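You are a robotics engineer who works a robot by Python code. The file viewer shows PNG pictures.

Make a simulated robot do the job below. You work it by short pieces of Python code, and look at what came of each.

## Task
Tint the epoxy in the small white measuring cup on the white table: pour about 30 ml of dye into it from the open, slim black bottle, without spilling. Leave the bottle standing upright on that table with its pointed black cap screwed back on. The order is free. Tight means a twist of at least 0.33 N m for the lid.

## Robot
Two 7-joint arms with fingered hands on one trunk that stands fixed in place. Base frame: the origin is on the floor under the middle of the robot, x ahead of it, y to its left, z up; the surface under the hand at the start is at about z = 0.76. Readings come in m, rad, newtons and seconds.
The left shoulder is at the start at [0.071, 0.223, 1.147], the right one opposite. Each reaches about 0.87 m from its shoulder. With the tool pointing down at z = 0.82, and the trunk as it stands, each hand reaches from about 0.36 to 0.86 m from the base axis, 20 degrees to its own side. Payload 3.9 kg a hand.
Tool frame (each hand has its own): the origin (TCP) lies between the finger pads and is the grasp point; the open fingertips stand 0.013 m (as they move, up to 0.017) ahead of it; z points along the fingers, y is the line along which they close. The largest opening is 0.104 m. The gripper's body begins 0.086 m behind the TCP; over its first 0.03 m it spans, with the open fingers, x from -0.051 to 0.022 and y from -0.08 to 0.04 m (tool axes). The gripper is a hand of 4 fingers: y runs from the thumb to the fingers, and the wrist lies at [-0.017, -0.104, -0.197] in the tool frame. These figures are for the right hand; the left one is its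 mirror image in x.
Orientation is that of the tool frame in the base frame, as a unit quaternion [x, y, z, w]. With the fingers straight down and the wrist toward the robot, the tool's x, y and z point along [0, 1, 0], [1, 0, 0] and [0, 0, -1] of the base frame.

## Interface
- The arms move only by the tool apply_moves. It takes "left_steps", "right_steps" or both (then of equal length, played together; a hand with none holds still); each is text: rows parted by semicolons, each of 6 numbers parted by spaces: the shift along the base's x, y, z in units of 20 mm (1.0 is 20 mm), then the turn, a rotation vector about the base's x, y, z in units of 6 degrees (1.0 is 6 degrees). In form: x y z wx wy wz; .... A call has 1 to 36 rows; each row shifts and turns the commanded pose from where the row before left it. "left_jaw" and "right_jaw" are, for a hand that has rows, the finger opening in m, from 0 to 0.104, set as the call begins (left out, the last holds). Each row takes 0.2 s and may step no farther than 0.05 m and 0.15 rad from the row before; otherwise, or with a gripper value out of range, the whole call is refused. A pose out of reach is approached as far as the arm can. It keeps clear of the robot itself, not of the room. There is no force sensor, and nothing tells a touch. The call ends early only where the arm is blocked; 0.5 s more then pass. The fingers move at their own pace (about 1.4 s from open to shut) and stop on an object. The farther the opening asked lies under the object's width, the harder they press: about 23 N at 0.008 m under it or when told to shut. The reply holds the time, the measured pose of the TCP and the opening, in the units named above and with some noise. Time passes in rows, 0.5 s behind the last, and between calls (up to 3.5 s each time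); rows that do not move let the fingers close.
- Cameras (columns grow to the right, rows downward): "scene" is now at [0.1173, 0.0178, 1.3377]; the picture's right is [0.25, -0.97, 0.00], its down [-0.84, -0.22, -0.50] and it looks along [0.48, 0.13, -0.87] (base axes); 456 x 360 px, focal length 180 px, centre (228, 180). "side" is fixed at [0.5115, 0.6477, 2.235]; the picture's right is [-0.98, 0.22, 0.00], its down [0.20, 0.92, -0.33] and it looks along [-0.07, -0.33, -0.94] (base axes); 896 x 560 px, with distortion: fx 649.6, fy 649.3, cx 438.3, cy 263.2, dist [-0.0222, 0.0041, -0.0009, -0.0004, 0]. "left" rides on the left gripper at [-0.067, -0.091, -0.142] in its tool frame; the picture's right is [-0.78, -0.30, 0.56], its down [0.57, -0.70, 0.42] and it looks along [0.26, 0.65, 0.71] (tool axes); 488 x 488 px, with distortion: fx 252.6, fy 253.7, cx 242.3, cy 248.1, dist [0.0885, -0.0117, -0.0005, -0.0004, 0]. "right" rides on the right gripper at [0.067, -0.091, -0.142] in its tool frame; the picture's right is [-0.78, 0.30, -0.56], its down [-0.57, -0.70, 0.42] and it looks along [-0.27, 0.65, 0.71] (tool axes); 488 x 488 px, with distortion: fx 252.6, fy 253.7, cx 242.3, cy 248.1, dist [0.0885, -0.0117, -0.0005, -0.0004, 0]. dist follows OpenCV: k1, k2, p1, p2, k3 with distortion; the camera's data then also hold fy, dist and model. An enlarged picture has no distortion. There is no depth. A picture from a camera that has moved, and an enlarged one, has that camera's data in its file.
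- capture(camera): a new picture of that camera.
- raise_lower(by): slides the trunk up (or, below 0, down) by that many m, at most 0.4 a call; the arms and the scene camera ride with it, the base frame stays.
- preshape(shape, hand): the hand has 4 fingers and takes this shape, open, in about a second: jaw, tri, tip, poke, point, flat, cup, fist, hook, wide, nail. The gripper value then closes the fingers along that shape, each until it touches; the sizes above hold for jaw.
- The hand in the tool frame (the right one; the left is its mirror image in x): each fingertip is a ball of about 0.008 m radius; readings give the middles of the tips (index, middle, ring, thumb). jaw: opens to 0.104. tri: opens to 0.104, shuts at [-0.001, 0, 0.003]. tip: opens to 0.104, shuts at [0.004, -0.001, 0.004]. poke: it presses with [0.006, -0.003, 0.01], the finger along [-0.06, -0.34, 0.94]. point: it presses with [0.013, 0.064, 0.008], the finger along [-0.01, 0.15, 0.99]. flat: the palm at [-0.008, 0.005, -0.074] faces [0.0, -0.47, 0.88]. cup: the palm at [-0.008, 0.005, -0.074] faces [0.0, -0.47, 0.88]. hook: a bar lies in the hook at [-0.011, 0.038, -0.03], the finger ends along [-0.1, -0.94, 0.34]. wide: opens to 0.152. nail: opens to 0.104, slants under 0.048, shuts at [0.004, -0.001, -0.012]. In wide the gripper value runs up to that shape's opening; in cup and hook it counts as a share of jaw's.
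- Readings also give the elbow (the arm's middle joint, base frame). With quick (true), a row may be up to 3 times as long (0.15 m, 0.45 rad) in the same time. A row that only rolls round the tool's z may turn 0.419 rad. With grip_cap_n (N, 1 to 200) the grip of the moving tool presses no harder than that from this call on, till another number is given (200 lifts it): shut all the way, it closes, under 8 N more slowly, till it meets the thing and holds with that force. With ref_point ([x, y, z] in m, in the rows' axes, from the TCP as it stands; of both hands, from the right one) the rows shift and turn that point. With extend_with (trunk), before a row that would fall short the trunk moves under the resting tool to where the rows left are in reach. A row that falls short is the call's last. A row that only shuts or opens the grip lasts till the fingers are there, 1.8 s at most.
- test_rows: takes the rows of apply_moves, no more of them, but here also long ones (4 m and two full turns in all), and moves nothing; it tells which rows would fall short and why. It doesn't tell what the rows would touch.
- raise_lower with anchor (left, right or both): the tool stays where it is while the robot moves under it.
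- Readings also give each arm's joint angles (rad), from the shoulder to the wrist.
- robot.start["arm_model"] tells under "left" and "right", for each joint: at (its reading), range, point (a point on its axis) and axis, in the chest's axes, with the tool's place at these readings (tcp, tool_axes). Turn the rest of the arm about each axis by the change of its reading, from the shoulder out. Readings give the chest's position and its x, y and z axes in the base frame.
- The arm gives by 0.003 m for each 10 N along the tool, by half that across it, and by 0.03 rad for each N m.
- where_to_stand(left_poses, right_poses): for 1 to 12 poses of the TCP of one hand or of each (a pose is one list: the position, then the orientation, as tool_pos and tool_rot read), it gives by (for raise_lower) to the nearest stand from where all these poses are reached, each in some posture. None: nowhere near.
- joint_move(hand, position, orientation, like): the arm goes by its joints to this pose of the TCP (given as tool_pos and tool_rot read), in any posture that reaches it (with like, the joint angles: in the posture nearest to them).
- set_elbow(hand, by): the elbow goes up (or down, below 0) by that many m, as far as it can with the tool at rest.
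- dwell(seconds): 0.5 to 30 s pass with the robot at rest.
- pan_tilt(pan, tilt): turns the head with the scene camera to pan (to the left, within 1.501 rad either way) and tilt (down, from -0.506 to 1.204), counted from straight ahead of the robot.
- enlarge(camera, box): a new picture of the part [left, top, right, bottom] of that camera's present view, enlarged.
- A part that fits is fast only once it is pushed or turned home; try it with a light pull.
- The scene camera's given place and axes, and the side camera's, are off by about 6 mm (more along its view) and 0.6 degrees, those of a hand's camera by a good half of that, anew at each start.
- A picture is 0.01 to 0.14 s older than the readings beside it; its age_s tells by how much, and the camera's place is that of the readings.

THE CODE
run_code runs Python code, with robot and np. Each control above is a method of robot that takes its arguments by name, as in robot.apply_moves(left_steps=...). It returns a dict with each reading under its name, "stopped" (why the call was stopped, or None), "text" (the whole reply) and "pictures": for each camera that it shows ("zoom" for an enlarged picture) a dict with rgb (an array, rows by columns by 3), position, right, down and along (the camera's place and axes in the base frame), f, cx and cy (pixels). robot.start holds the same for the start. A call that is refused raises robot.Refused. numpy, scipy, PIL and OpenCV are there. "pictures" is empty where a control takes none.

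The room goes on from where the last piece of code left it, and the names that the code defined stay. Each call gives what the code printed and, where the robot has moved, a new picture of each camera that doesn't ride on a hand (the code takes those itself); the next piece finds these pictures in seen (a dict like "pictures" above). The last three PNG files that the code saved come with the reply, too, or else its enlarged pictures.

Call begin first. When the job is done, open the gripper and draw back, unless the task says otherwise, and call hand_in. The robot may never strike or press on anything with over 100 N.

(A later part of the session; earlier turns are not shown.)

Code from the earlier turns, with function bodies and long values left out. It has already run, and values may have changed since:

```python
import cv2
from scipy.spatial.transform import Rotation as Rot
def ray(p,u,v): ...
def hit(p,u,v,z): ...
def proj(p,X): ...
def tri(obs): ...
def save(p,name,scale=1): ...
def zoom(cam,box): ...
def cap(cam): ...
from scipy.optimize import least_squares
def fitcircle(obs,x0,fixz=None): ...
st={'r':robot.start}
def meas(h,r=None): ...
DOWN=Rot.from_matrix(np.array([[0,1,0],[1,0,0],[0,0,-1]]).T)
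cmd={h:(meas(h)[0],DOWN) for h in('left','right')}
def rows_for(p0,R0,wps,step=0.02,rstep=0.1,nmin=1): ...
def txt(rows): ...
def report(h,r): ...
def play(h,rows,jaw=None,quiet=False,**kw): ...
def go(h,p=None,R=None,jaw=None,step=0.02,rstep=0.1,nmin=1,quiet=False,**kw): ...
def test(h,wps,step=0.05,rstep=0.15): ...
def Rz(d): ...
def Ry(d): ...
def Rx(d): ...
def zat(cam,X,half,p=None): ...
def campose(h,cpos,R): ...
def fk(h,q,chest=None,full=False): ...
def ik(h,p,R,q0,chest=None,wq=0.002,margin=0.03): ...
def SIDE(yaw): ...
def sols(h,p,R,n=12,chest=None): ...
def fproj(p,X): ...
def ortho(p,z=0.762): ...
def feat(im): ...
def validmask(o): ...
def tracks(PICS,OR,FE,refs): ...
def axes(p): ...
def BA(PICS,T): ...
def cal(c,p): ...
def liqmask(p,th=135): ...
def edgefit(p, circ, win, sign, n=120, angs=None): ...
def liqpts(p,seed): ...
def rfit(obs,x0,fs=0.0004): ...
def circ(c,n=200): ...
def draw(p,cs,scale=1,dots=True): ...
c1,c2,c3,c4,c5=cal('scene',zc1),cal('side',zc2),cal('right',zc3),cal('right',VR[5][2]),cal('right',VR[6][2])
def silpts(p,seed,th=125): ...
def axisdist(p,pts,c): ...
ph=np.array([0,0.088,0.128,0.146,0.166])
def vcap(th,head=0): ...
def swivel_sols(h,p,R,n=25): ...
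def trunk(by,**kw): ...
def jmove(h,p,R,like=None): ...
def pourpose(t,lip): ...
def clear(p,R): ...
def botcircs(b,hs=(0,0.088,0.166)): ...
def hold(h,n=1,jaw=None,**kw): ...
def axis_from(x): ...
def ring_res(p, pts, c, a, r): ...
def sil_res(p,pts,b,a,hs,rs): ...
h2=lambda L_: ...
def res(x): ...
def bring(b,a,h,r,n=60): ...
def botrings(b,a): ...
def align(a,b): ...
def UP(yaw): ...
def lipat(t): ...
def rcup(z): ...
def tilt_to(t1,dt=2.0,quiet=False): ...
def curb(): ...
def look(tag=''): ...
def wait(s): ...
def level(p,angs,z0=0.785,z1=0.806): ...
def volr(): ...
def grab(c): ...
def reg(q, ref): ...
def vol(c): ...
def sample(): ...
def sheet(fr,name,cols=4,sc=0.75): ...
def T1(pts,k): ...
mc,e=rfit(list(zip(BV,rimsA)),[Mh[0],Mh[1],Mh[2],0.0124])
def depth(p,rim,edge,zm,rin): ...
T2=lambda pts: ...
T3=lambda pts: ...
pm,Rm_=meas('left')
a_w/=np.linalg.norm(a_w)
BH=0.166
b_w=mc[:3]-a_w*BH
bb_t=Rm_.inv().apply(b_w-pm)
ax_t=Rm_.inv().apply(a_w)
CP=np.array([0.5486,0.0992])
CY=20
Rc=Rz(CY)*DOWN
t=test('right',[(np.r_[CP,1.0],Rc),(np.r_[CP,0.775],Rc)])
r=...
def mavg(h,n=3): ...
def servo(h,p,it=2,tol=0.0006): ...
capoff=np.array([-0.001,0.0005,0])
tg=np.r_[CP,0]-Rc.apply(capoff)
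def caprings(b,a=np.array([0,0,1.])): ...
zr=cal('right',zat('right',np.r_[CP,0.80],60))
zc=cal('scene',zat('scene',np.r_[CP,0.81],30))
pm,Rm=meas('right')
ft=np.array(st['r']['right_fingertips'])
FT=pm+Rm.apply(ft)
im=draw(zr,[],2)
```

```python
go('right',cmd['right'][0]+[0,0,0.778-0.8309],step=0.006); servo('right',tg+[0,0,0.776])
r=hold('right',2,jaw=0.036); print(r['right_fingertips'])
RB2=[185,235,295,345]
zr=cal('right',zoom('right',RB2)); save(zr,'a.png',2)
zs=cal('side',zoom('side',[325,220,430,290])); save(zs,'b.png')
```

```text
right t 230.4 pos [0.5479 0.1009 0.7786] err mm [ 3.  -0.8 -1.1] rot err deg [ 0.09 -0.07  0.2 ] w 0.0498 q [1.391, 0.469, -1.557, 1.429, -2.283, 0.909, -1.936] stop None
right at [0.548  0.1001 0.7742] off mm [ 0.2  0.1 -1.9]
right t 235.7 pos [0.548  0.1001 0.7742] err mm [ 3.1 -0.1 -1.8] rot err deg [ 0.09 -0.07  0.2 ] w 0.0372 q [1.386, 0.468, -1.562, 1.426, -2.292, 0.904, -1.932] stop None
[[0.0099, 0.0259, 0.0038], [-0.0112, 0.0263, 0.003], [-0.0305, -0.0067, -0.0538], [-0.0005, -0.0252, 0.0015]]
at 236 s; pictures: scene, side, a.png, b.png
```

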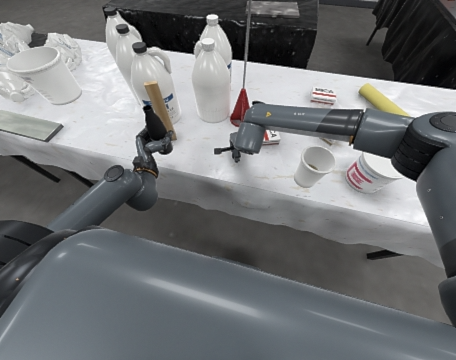

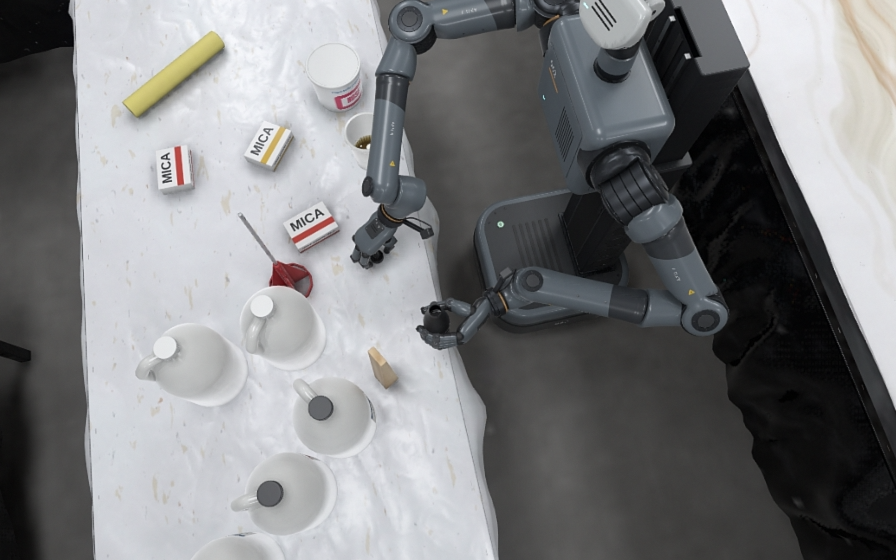

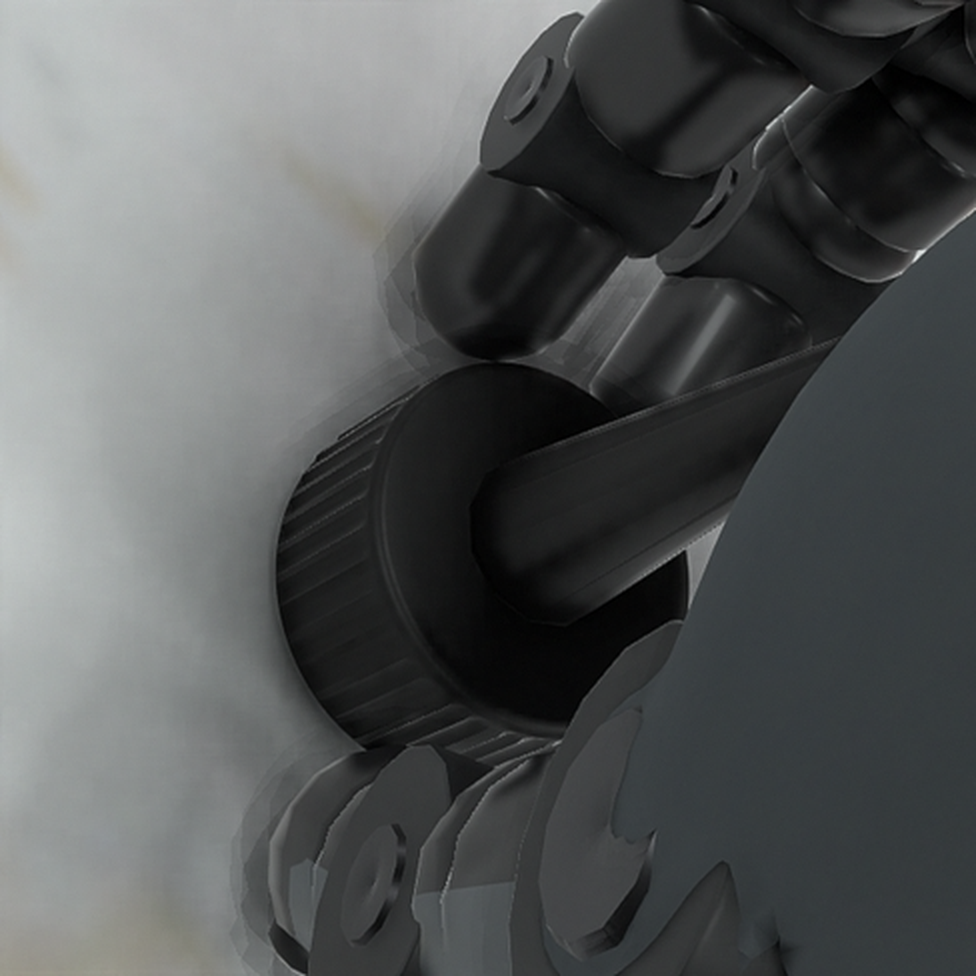

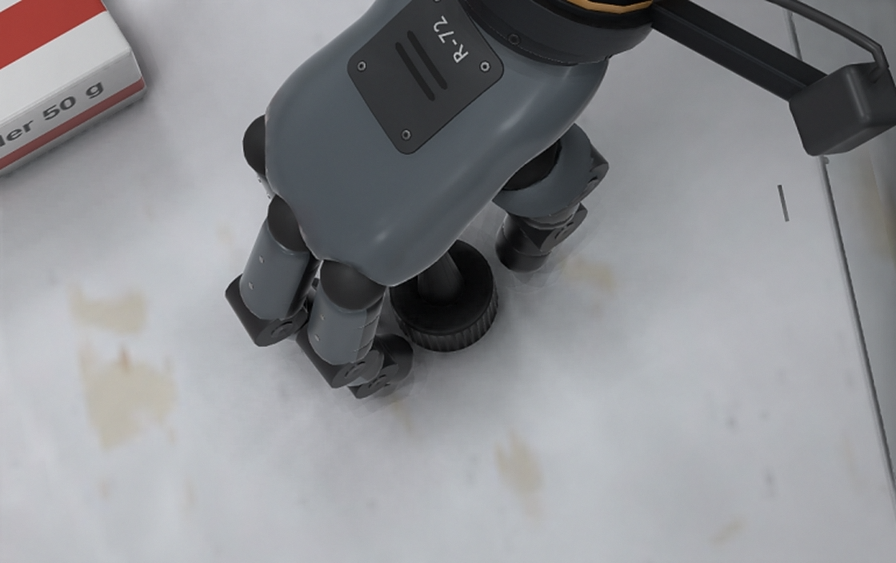

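```python
go('right',cmd['right'][0]+[0,0,0.001])
r=hold('right',8,jaw=0.0,grip_cap_n=6); print(r['right_fingertips'])
za=cal('right',zoom('right',RB2))
r=hold('right',4,jaw=0.0,grip_cap_n=12); print(r['right_fingertips'])
zb=cal('right',zoom('right',RB2)); pgc,Rgc=mavg('right',2)
r=go('right',cmd['right'][0]+[0,0,0.04],step=0.005); print(r['right_fingertips'])
zc=cal('right',zoom('right',RB2))
save(np.hstack([255*(np.asarray(z['rgb'])/255.)**0.6 for z in (zr,za,zb,zc)]),'a.png')
```

```text
right t 236.2 pos [0.5486 0.0998 0.774 ] err mm [ 3.7 -0.4 -3. ] rot err deg [ 0.09 -0.07  0.2 ] w 0.0375 q [1.386, 0.468, -1.56, 1.426, -2.29, 0.904, -1.932] stop None
right t 238.6 pos [0.5487 0.0997 0.7741] err mm [ 3.8 -0.5 -2.9] rot err deg [ 0.  -0.   0.2] w 0.0257 q [1.386, 0.468, -1.56, 1.426, -2.29, 0.904, -1.932] stop None
[[0.0091, 0.0193, 0.0046], [-0.0103, 0.0203, 0.0036], [-0.03, -0.0057, -0.0635], [0.0002, -0.0223, 0.0027]]
right t 239.5 pos [0.5487 0.0997 0.7741] err mm [ 3.8 -0.5 -2.9] rot err deg [ 0.09 -0.07  0.2 ] w 0.0243 q [1.386, 0.468, -1.56, 1.426, -2.29, 0.904, -1.932] stop None
[[0.0091, 0.0193, 0.0046], [-0.0109, 0.0185, 0.0038], [-0.0302, -0.0044, -0.0643], [0.0003, -0.0209, 0.0026]]
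right t 242.8 pos [0.549  0.0991 0.8139] err mm [ 4.1 -1.1 -3.1] rot err deg [ 0.  -0.   0.2] w 0.0243 q [1.443, 0.52, -1.529, 1.489, -2.222, 0.949, -1.96] stop None
[[0.0091, 0.0193, 0.0046], [-0.0111, 0.0193, 0.0027], [-0.0302, -0.0044, -0.0643], [0.0012, -0.0203, 0.0025]]
at 243 s; pictures: scene, side, a.png
```

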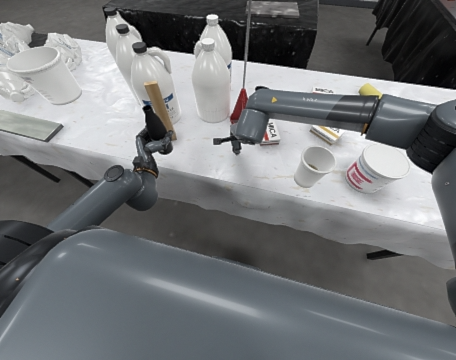

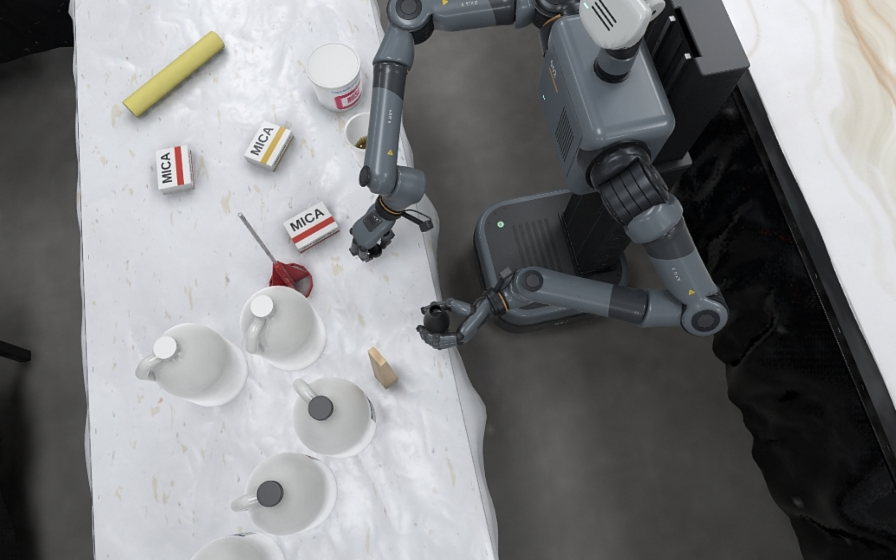

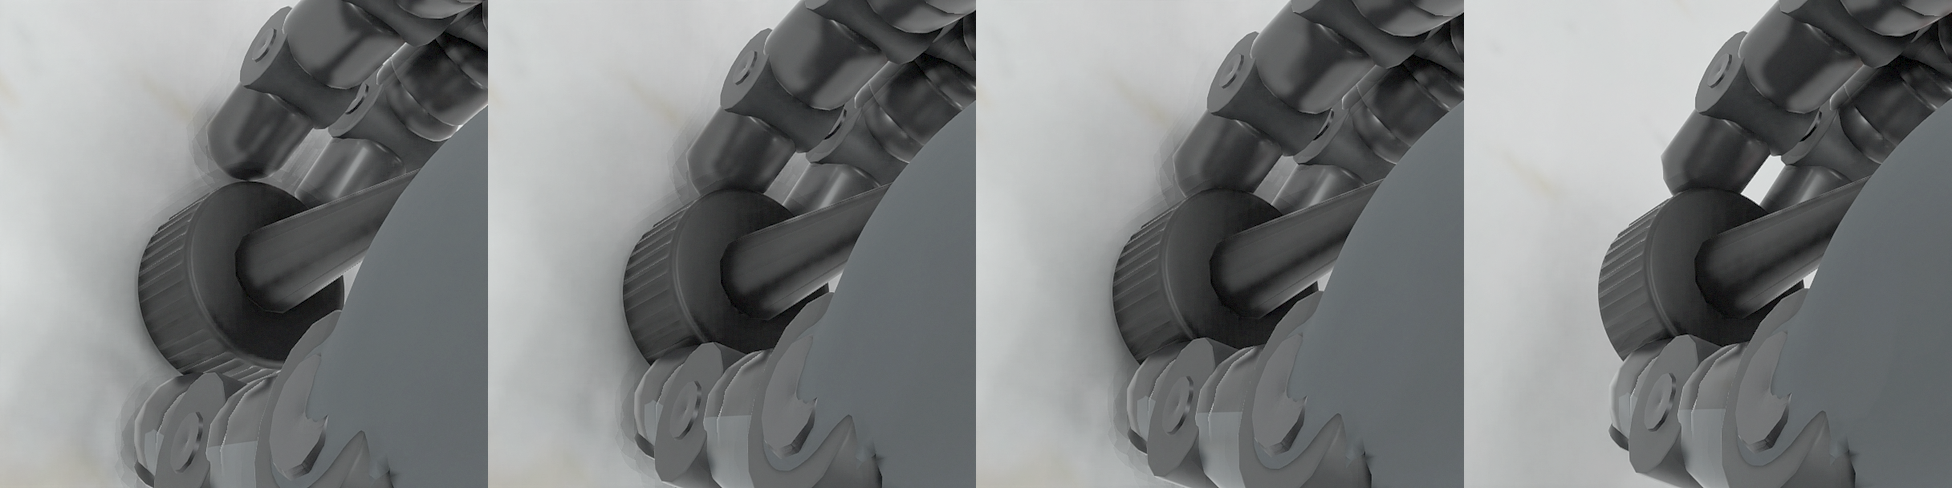

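```python
capc_t=np.array([-0.001,-0.0004,0.0141]); capref=zc
go('right',[0.55,0.09,1.0],step=0.015); go('right',[0.57,-0.07,1.02],Rz(20)*Rx(15)*DOWN,step=0.015)
BP=np.array([0.53,0.08]); LY=-15
def leftfor(b,yaw=LY):
    R=UP(yaw); return np.array(b)-R.apply(bb_t),R
t=test('left',[(np.array([0.51,0.2,0.92]),UP(-25)),leftfor(np.r_[BP,0.84]),leftfor(np.r_[BP,0.76])])
if 'every row' in t['text']:
    play('left',rows_for(*cmd['left'],[(np.array([0.51,0.2,0.92]),UP(-25)),leftfor(np.r_[BP,0.84]),leftfor(np.r_[BP,0.78])],step=0.01,rstep=0.03)); wait(1)
    b,a=curb(); print(b,a)
    zc=cal('scene',zat('scene',b+a*0.085,30)); zr=cal('right',zat('right',b+a*0.1,85)); zs=cal('side',zoom('side',[320,210,430,280])); pl=cal('left',cap('left'))
    save(draw(zc,botrings(b,a),2),'a.png'); save(draw(zr,botrings(b,a),2),'b.png'); save(draw(zs,botrings(b,a)),'c.png')
```

```text
right t 245.9 pos [0.5527 0.0859 0.9979] err mm [ 2.7 -4.1 -2.1] rot err deg [ 0.09 -0.07  0.11] w 0.0237 q [1.667, 0.716, -1.349, 1.593, -1.892, 1.147, -2.159] stop None
right t 248.6 pos [ 0.5736 -0.0711  1.0181] err mm [ 3.6 -1.1 -1.9] rot err deg [ 0.06 -0.18  0.19] w 0.0237 q [1.367, 1.244, -1.199, 1.74, -1.529, 0.894, -2.588] stop None
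every row is in reach
left fingertips at the last pose, as now bent (base frame): [[0.566, 0.093, 0.841], [0.563, 0.09, 0.821], [0.56, 0.095, 0.8], [0.553, 0.055, 0.832]]
left t 255.4 pos [0.5569 0.0728 0.8525] err mm [0.9 3.2 2.3] rot err deg [-0.44 -0.11 -0.19] w 0.0297 q [-0.014, 0.232, -0.714, 1.969, 1.911, 1.173, -0.304] stop None
[0.5313 0.0828 0.7818] [-0.0022  0.0062  1.    ]
at 256 s; pictures: scene, side, a.png, b.png, c.png
```

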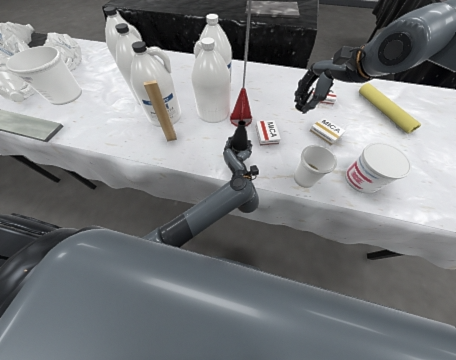

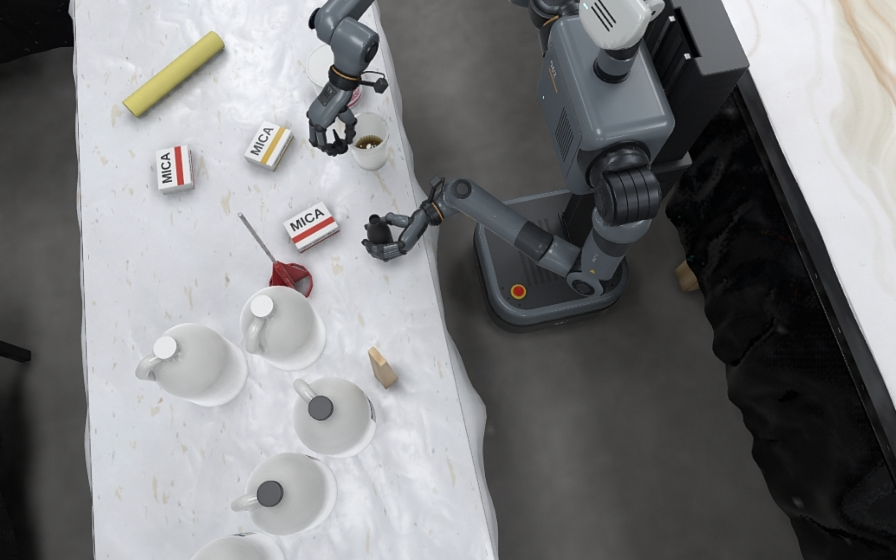

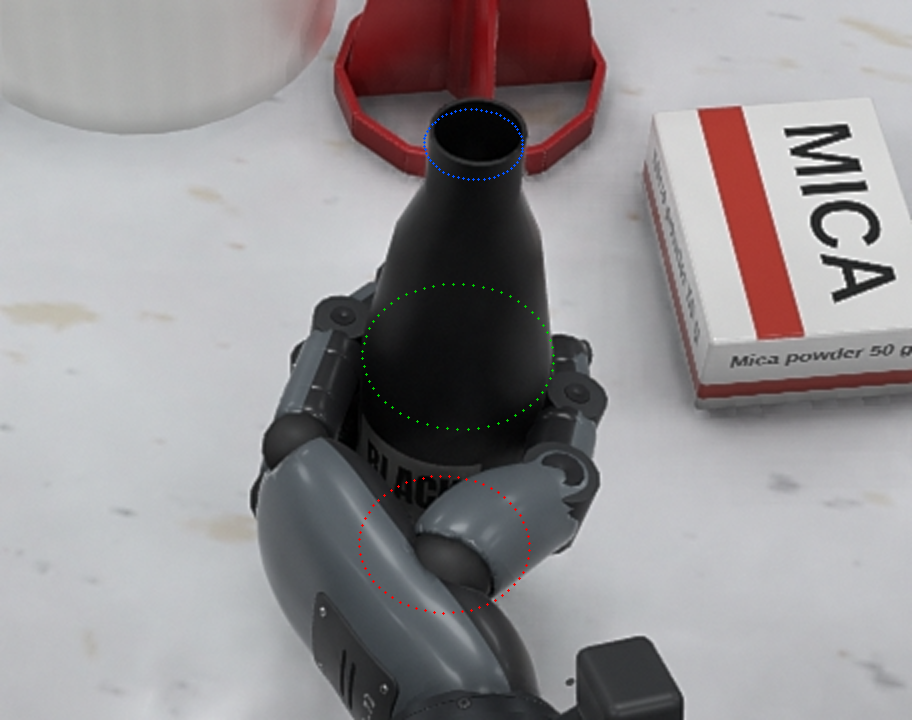

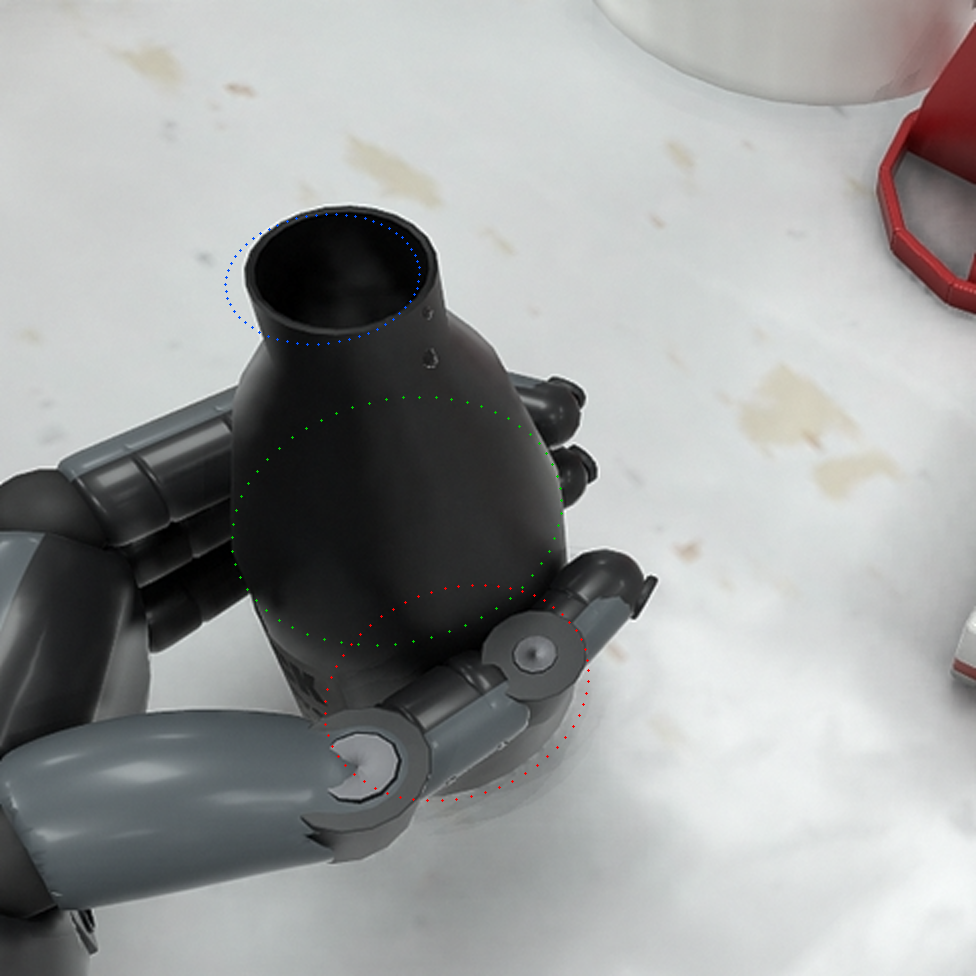

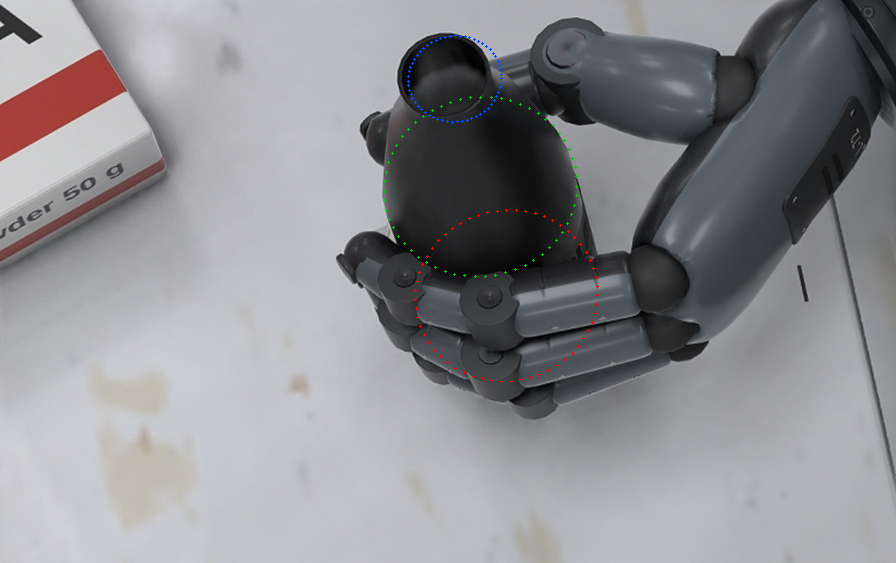

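```python
def fitbottle(data,b0,a0,freeH=False):
    hs=np.linspace(0,BH,700); rs=np.interp(hs,ph,[0.0268,0.0268,0.0202,0.0122,0.0122])
    def res(x):
        b=x[:3];a=axis_from(x);o=[]
        for p,m,s in data:
            for u,v in m:
                oo,d=ray(p,u,v); c=b+a*BH; P=oo+d*((c-oo)@a)/(d@a); o.append(np.linalg.norm(P-c)-0.0122)
            o+=sil_res(p,s,b,a,hs,rs)
        return o
    s=least_squares(res,np.r_[b0,a0[:2]/a0[2]],x_scale=[.001]*3+[.01]*2,loss='soft_l1',f_scale=0.0005); a=axis_from(s.x)
    print('base',s.x[:3],'axis',a,'mouth',s.x[:3]+a*BH,'res mm',np.round(s.fun*1000,1)); return s.x[:3],a
data=[(zr,h2([(244,272),(280,224),(345,206),(412,224),(438,268),(405,318),(335,335),(272,318)]),h2([(262,335),(446,311),(240,388),(498,352),(232,440),(231,530),(252,600),(290,690),(540,440),(560,490),(566,545),(574,690),(548,745),(495,785),(440,795)])),
(zc,h2([(429,131),(478,98),(527,131),(478,165)]),h2([(426,178),(522,188),(397,222),(541,236),(375,290),(549,320)])),
(zs,[(398,75),(443,33),(490,75),(443,118)],[(385,160),(540,115),(575,170),(595,250)])]
b_w,a_w=fitbottle(data,b,a)
pm,Rm_=mavg('left',3); bb_t=Rm_.inv().apply(b_w-pm); ax_t=Rm_.inv().apply(a_w); print(bb_t,ax_t)
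save(draw(pl,botrings(b_w,a_w),2),'a.png')
```

```text
base [0.5292 0.0845 0.7834] axis [ 0.0263 -0.0086  0.9996] mouth [0.5335 0.083  0.9493] res mm [ 0.3 -0.1 -0.1 -0.   0.2  0.7  0.6  0.4  0.3 -0.1 -0.5  0.1 -0.   0.1
  0.3  0.6 -0.3 -0.1  0.2  0.1  0.5  0.7 -0.6  0.5  0.7 -0.1 -0.6  0.3
  0.2  0.4 -0.2  0.7 -0.2  0.2  0.2 -0.  -0.1  0.2 -0.7  0.3 -0.1]
[ 0.0705  0.0051 -0.0252] [-0.999  -0.019  -0.0399]
at 258 s; pictures: scene, side, a.png
```

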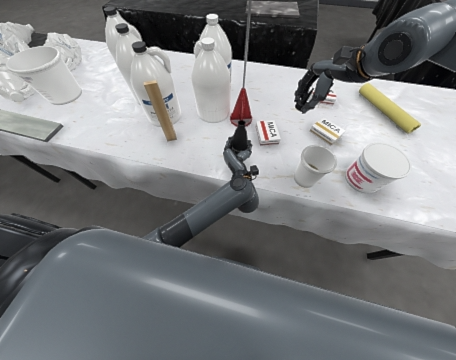

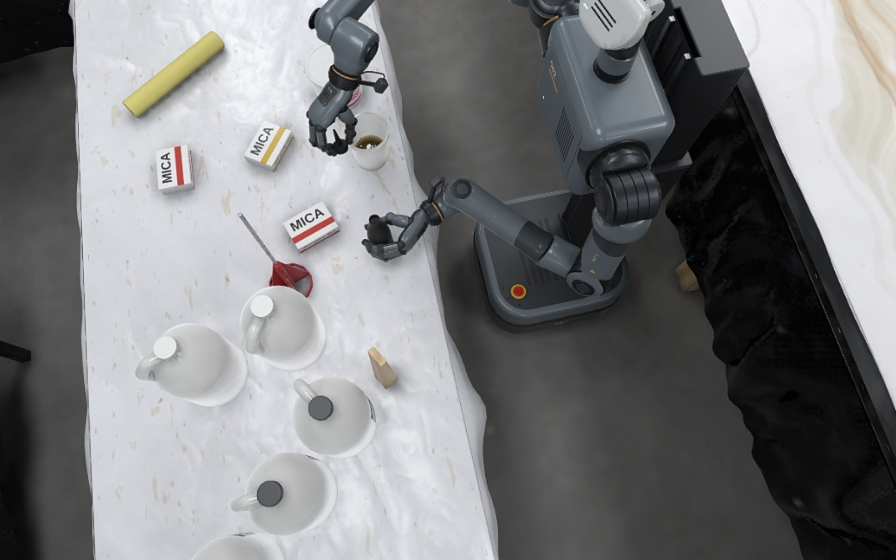

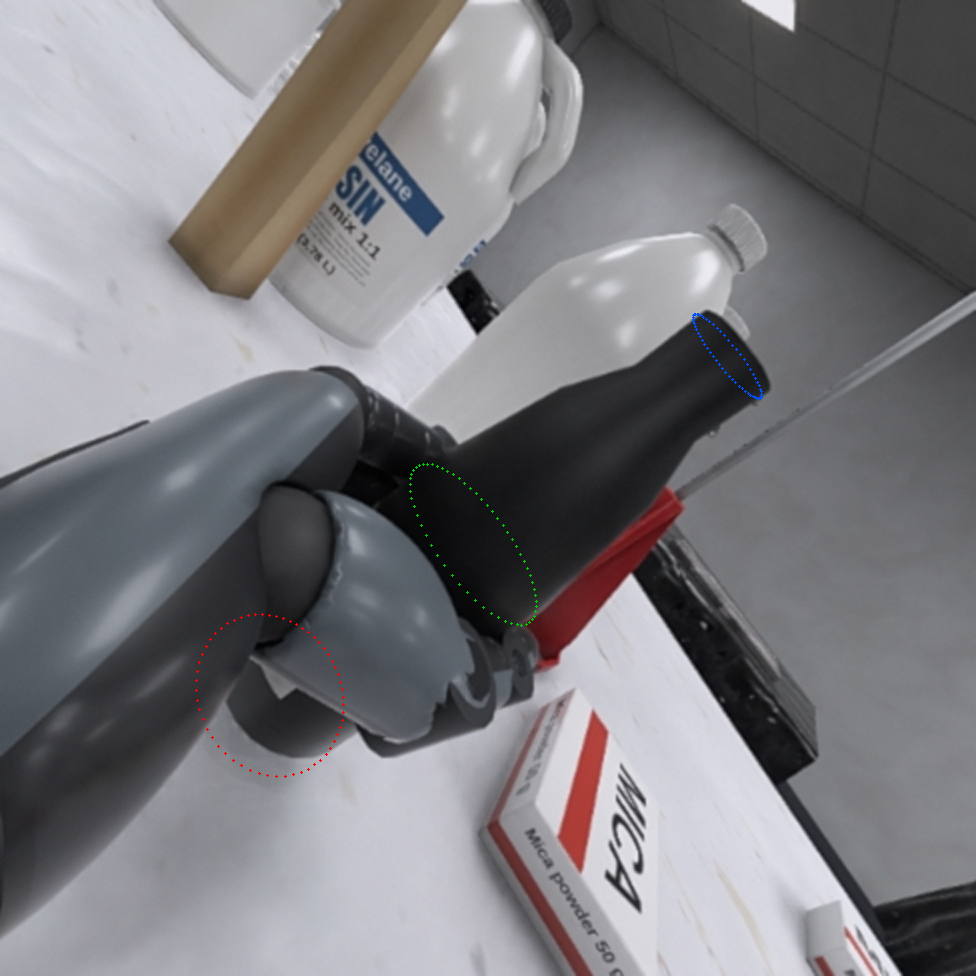

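```python
a_m=np.array([0.019,-0.007,1]); a_m/=np.linalg.norm(a_m); Rcor=align(a_m,np.array([0,0,1.]))
p0,R0=cmd['left']; mid=b_w+a_w*0.07
go('left',mid+Rcor.apply(p0-mid)+[0,0,-0.012],Rcor*R0,step=0.003)
LB=[270,130,400,260]; seq=[]
for i in range(7):
    go('left',cmd['left'][0]+[0,0,-0.002],nmin=2,quiet=True); wait(0.5); p,R=meas('left')
    z=zoom('left',LB); g=np.asarray(z['rgb']).mean(2); seq.append(z['rgb'])
    print(i,'z',p[2],'err',np.round((p-cmd['left'][0])*1000,1),np.round(np.degrees((R*cmd['left'][1].inv()).as_rotvec()),2),'base',(p+R.apply(bb_t))[2],st['r']['left_width'])
save(np.hstack([seq[0],seq[4],seq[6]]),'a.png'); save(cap('left'),'b.png',2)
```

```text
left t 259.2 pos [0.5557 0.0719 0.8408] err mm [-0.4  2.3  2. ] rot err deg [-0.29 -0.3  -0.27] w 0.0297 q [-0.014, 0.229, -0.731, 1.925, 1.866, 1.169, -0.236] stop None
0 z 0.8391 err [-0.5  0.6  2.3] [-0.29 -0.3  -0.27] base 0.7696694980123121 0.0297
1 z 0.8379 err [-1.4  2.7  3.1] [-0.29 -0.3  -0.27] base 0.7684694980123121 0.0296
2 z 0.835 err [-0.1  2.   2.2] [-0.29 -0.3  -0.27] base 0.7655694980123121 0.03
3 z 0.8326 err [0.1 1.4 1.8] [-0.29 -0.3  -0.27] base 0.7631694980123122 0.03
4 z 0.832 err [-0.1  0.3  3.2] [-0.29 -0.3  -0.27] base 0.7625694980123121 0.0296
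5 z 0.829 err [0.4 1.4 2.2] [-0.22 -0.47 -0.19] base 0.7595032753876676 0.0296
6 z 0.8287 err [0.5 1.4 3.9] [-0.14 -0.41 -0.26] base 0.7592517693206012 0.0295
at 269 s; pictures: scene, side, a.png, b.png
```

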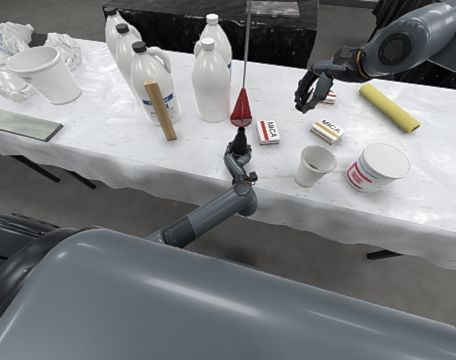

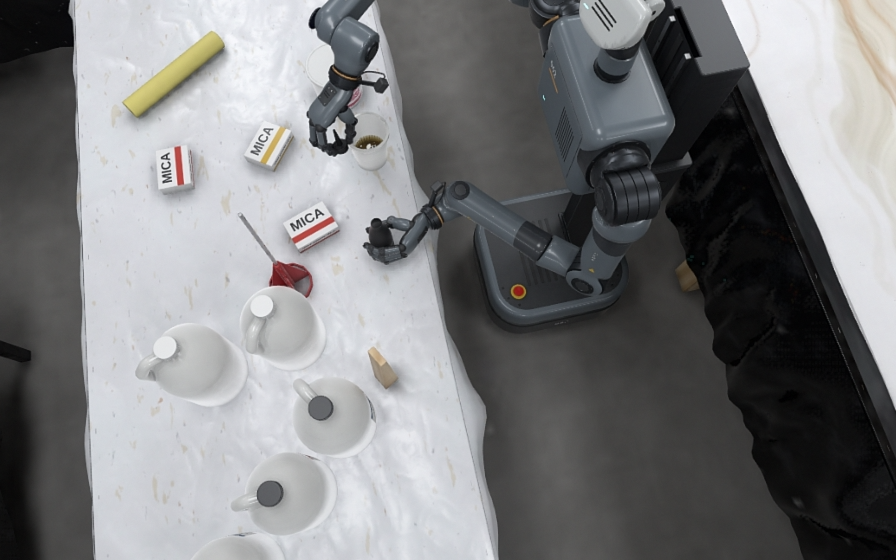

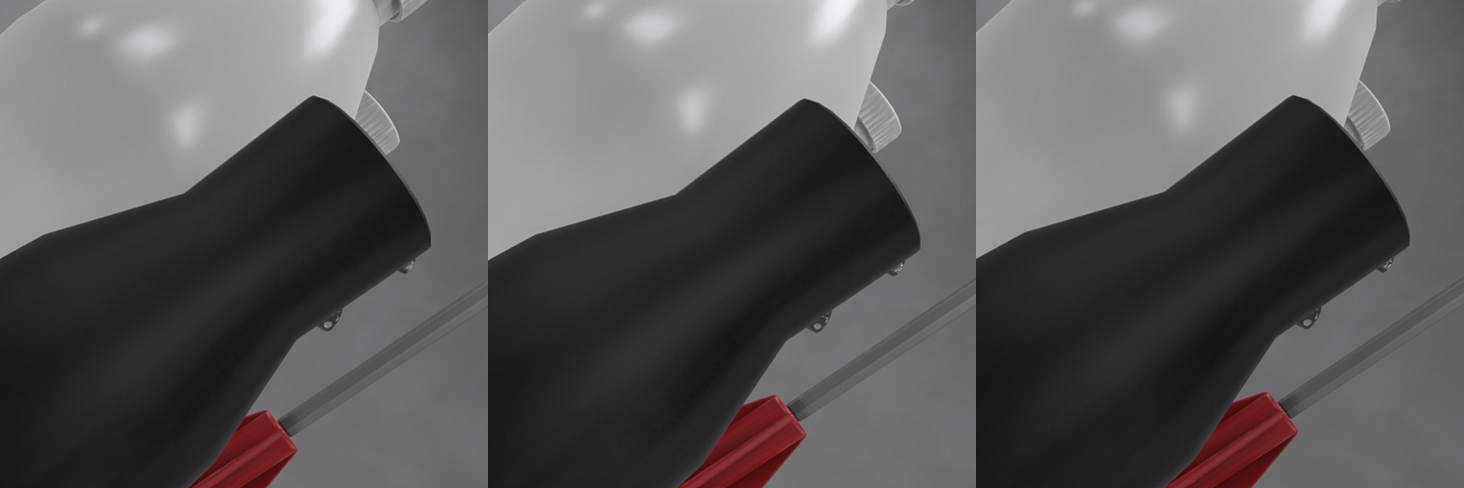

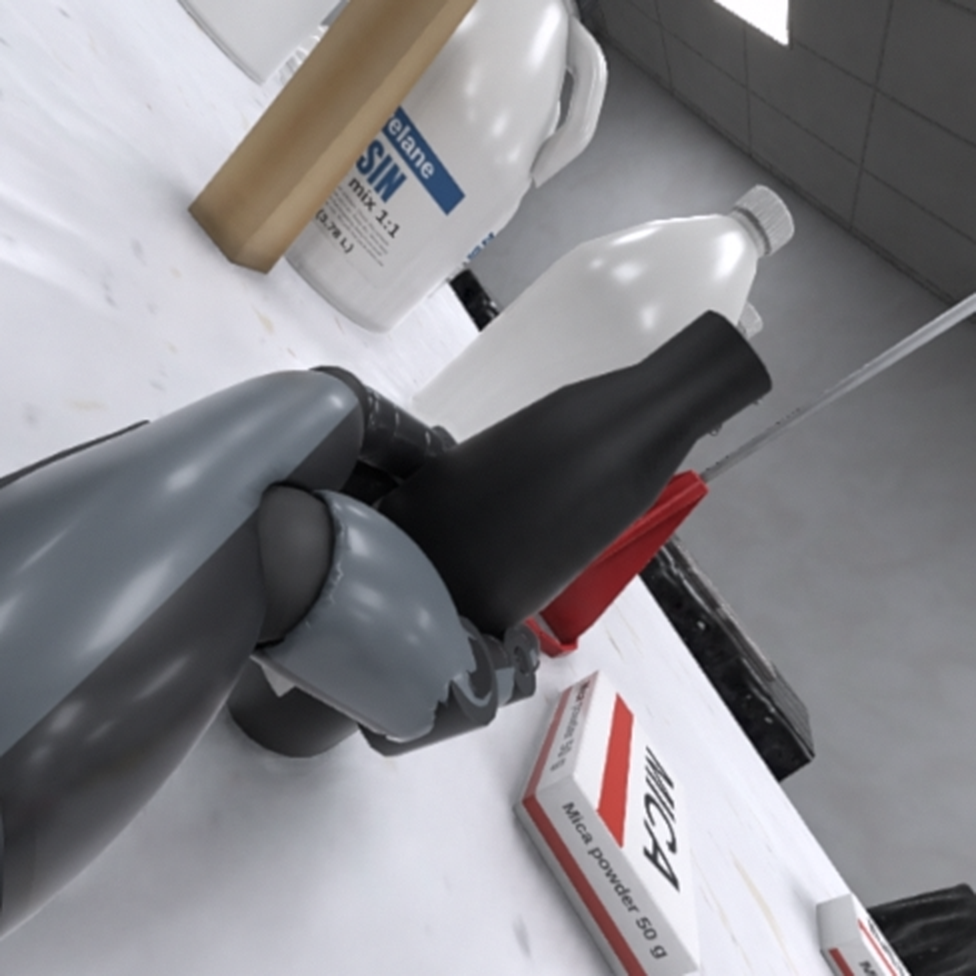

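```python
SCB=[215,112,275,172]
def views():
    return [cal('scene',zoom('scene',SCB)),cal('left',zoom('left',LB)),cal('side',zoom('side',[325,205,430,275])),cal('right',zoom('right',RBB))]
pp=cap('right'); u,v=proj(pp,[0.53,0.083,0.86])[0]; RBB=[u-85,v-85,u+85,v+85]
V0=views()
hold('left',4,jaw=0.034); hold('left',4,jaw=0.042); wait(1); V1=views(); print(st['r']['left_fingertips'])
def tile(V): return np.hstack([cv2.resize(np.asarray(p['rgb']),(int(p['rgb'].shape[1]*400/p['rgb'].shape[0]),400)) for p in V])
save(np.vstack([tile(V0),tile(V1)]),'a.png')
```

```text
Traceback (most recent call last):
  File "code55", line 6, in <module>
    V0=views()
  File "code55", line 4, in views
    return [cal('scene',zoom('scene',SCB)),cal('left',zoom('left',LB)),cal('side',zoom('side',[325,205,430,275])),cal('right',zoom('right',RBB))]
                                                                                                                              ~~~~^^^^^^^^^^^^^
  File "code2", line 32, in zoom
    return robot.enlarge(camera=cam,box=[int(b) for b in box])['pictures']['zoom']
           ~~~~~~~~~~~~~^^^^^^^^^^^^^^^^^^^^^^^^^^^^^^^^^^^^^^
Refused: -15 is not a number from 0 to 488
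at 269 s; pictures: 426_zoom.png, 427_zoom.png, 428_zoom.png
```

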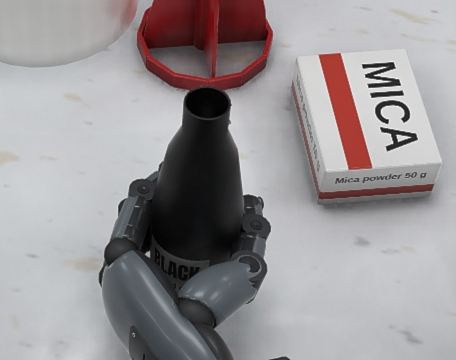

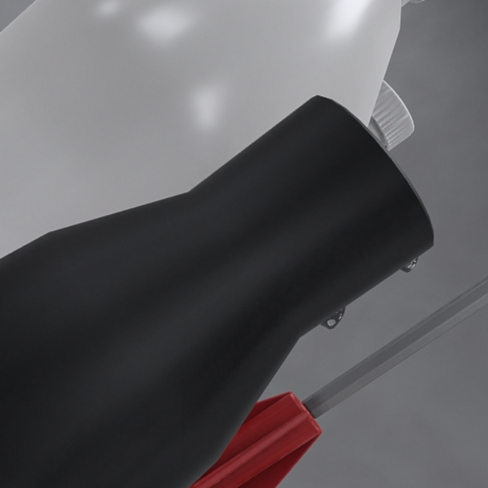

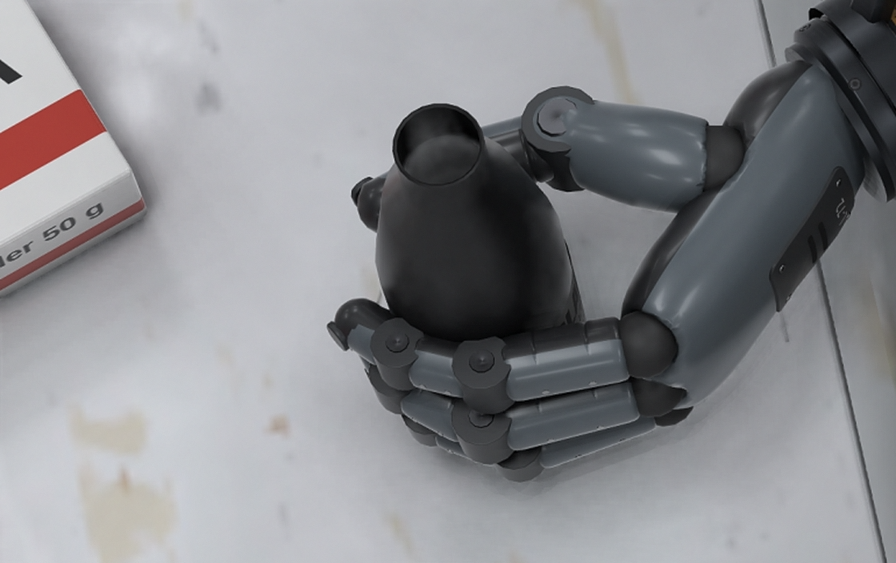

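```python
RBB=[0,v-85,170,v+85]
V0=views()
hold('left',4,jaw=0.034); hold('left',4,jaw=0.042); wait(1); V1=views(); print(st['r']['left_fingertips'])
def tile(V): return np.hstack([cv2.resize(np.asarray(p['rgb']),(int(p['rgb'].shape[1]*400/p['rgb'].shape[0]),400)) for p in V])
save(np.vstack([tile(V0),tile(V1)]),'a.png')
```

```text
left t 270.6 pos [0.5558 0.071  0.8264] err mm [-0.3  1.4  1.6] rot err deg [-0.03 -0.25 -0.18] w 0.0332 q [-0.01, 0.222, -0.737, 1.88, 1.845, 1.164, -0.197] stop None
left t 271.7 pos [0.5558 0.0709 0.8264] err mm [-0.3  1.3  1.6] rot err deg [-0.27 -0.22 -0.1 ] w 0.0415 q [-0.01, 0.222, -0.737, 1.878, 1.845, 1.164, -0.195] stop None
[[-0.009, 0.0294, 0.0037], [0.0112, 0.0291, 0.0042], [0.0325, 0.029, 0.0001], [-0.0004, -0.0294, 0.0028]]
at 273 s; pictures: scene, side, a.png
```

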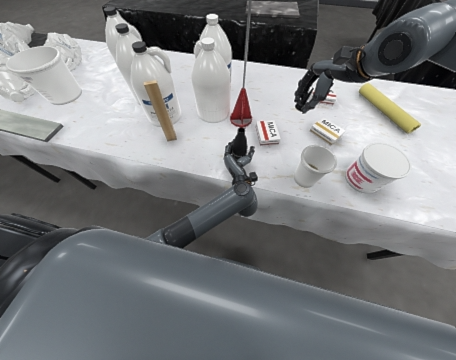

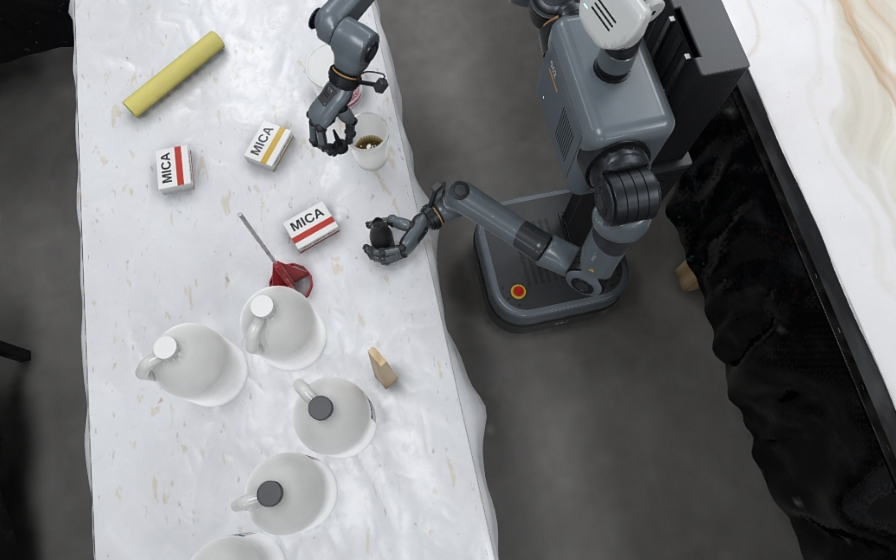

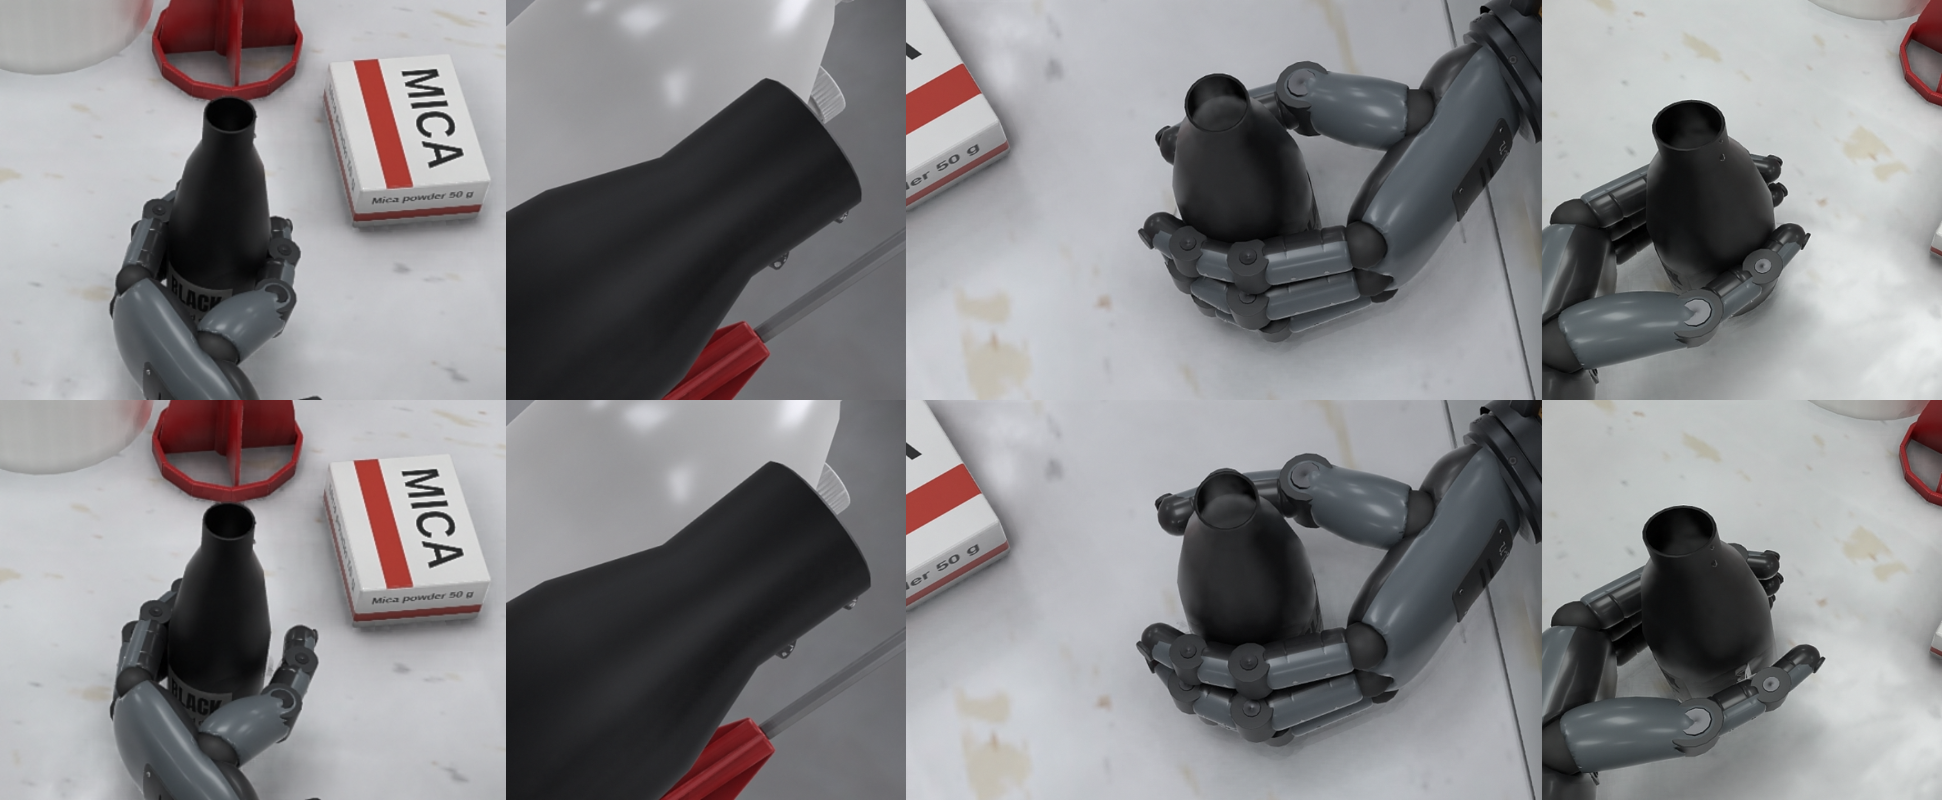

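```python
save(np.hstack([cv2.resize(np.asarray(V[i]['rgb'])[y:y+h,x:x+h],(480,480),interpolation=cv2.INTER_CUBIC) for V in (V1,) for i,x,y,h in((0,166,70,80),(2,370,70,160),(3,100,100,160))]),'a.png')
def mouthfit(V,c0):
    # outer rim = bright-to-dark edge on the far side; fitted together with the thin lighter rim line
    obs=[]
    for p in V:
        g=cv2.GaussianBlur(np.asarray(p['rgb']).astype(np.float32).mean(2),(0,0),0.7); pts=[]
        for a in np.linspace(0,2*np.pi,72,endpoint=False):
            rr=np.linspace(0.019,0.007,120); X=np.stack([c0[0]+rr*np.cos(a),c0[1]+rr*np.sin(a),np.full_like(rr,c0[2])],1); u,v=fproj(p,X)
            pr=cv2.remap(g,(u-.5).astype(np.float32)[None],(v-.5).astype(np.float32)[None],cv2.INTER_LINEAR)[0]
            if pr[:5].min()<150: continue
            k=np.argmax(pr<(pr[:5].mean()+45)/2)
            tow=(np.array(p['position'])[:2]-c0[:2]); tow/=np.linalg.norm(tow)
            if k>0 and np.array([np.cos(a),np.sin(a)])@tow<0.0: pts.append((u[k],v[k]))
        obs.append((p,pts))
    O=np.array([ray(p,u,v)[0] for p,pts in obs for u,v in pts]); D=np.array([ray(p,u,v)[1] for p,pts in obs for u,v in pts])
    f=lambda x: np.linalg.norm((O+D*((c0[2]-O[:,2])/D[:,2])[:,None])[:,:2]-x,axis=1)-0.0122
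    s=least_squares(f,c0[:2],loss='cauchy',f_scale=0.0003); return np.r_[s.x,c0[2]],len(O),np.median(abs(s.fun))
for V in (V0,V1):
    for i in (0,2,3):
        c=np.array([0.531,0.082,0.926])
        for it in range(2): c,n,e=mouthfit([V[i]],c)
        print(i,c,n,e)
```

```text
0 [0.5319 0.0825 0.926 ] 11 3.627114217719975e-05
2 [0.5318 0.0821 0.926 ] 35 4.644740518318369e-05
3 [0.5314 0.0819 0.926 ] 36 5.0705382227944455e-05
0 [0.5279 0.082  0.926 ] 16 1.4660083984102332e-05
2 [0.5277 0.0811 0.926 ] 27 0.00028737005070784624
3 [0.5278 0.0812 0.926 ] 36 5.094771615894028e-05
at 273 s; pictures: a.png
```

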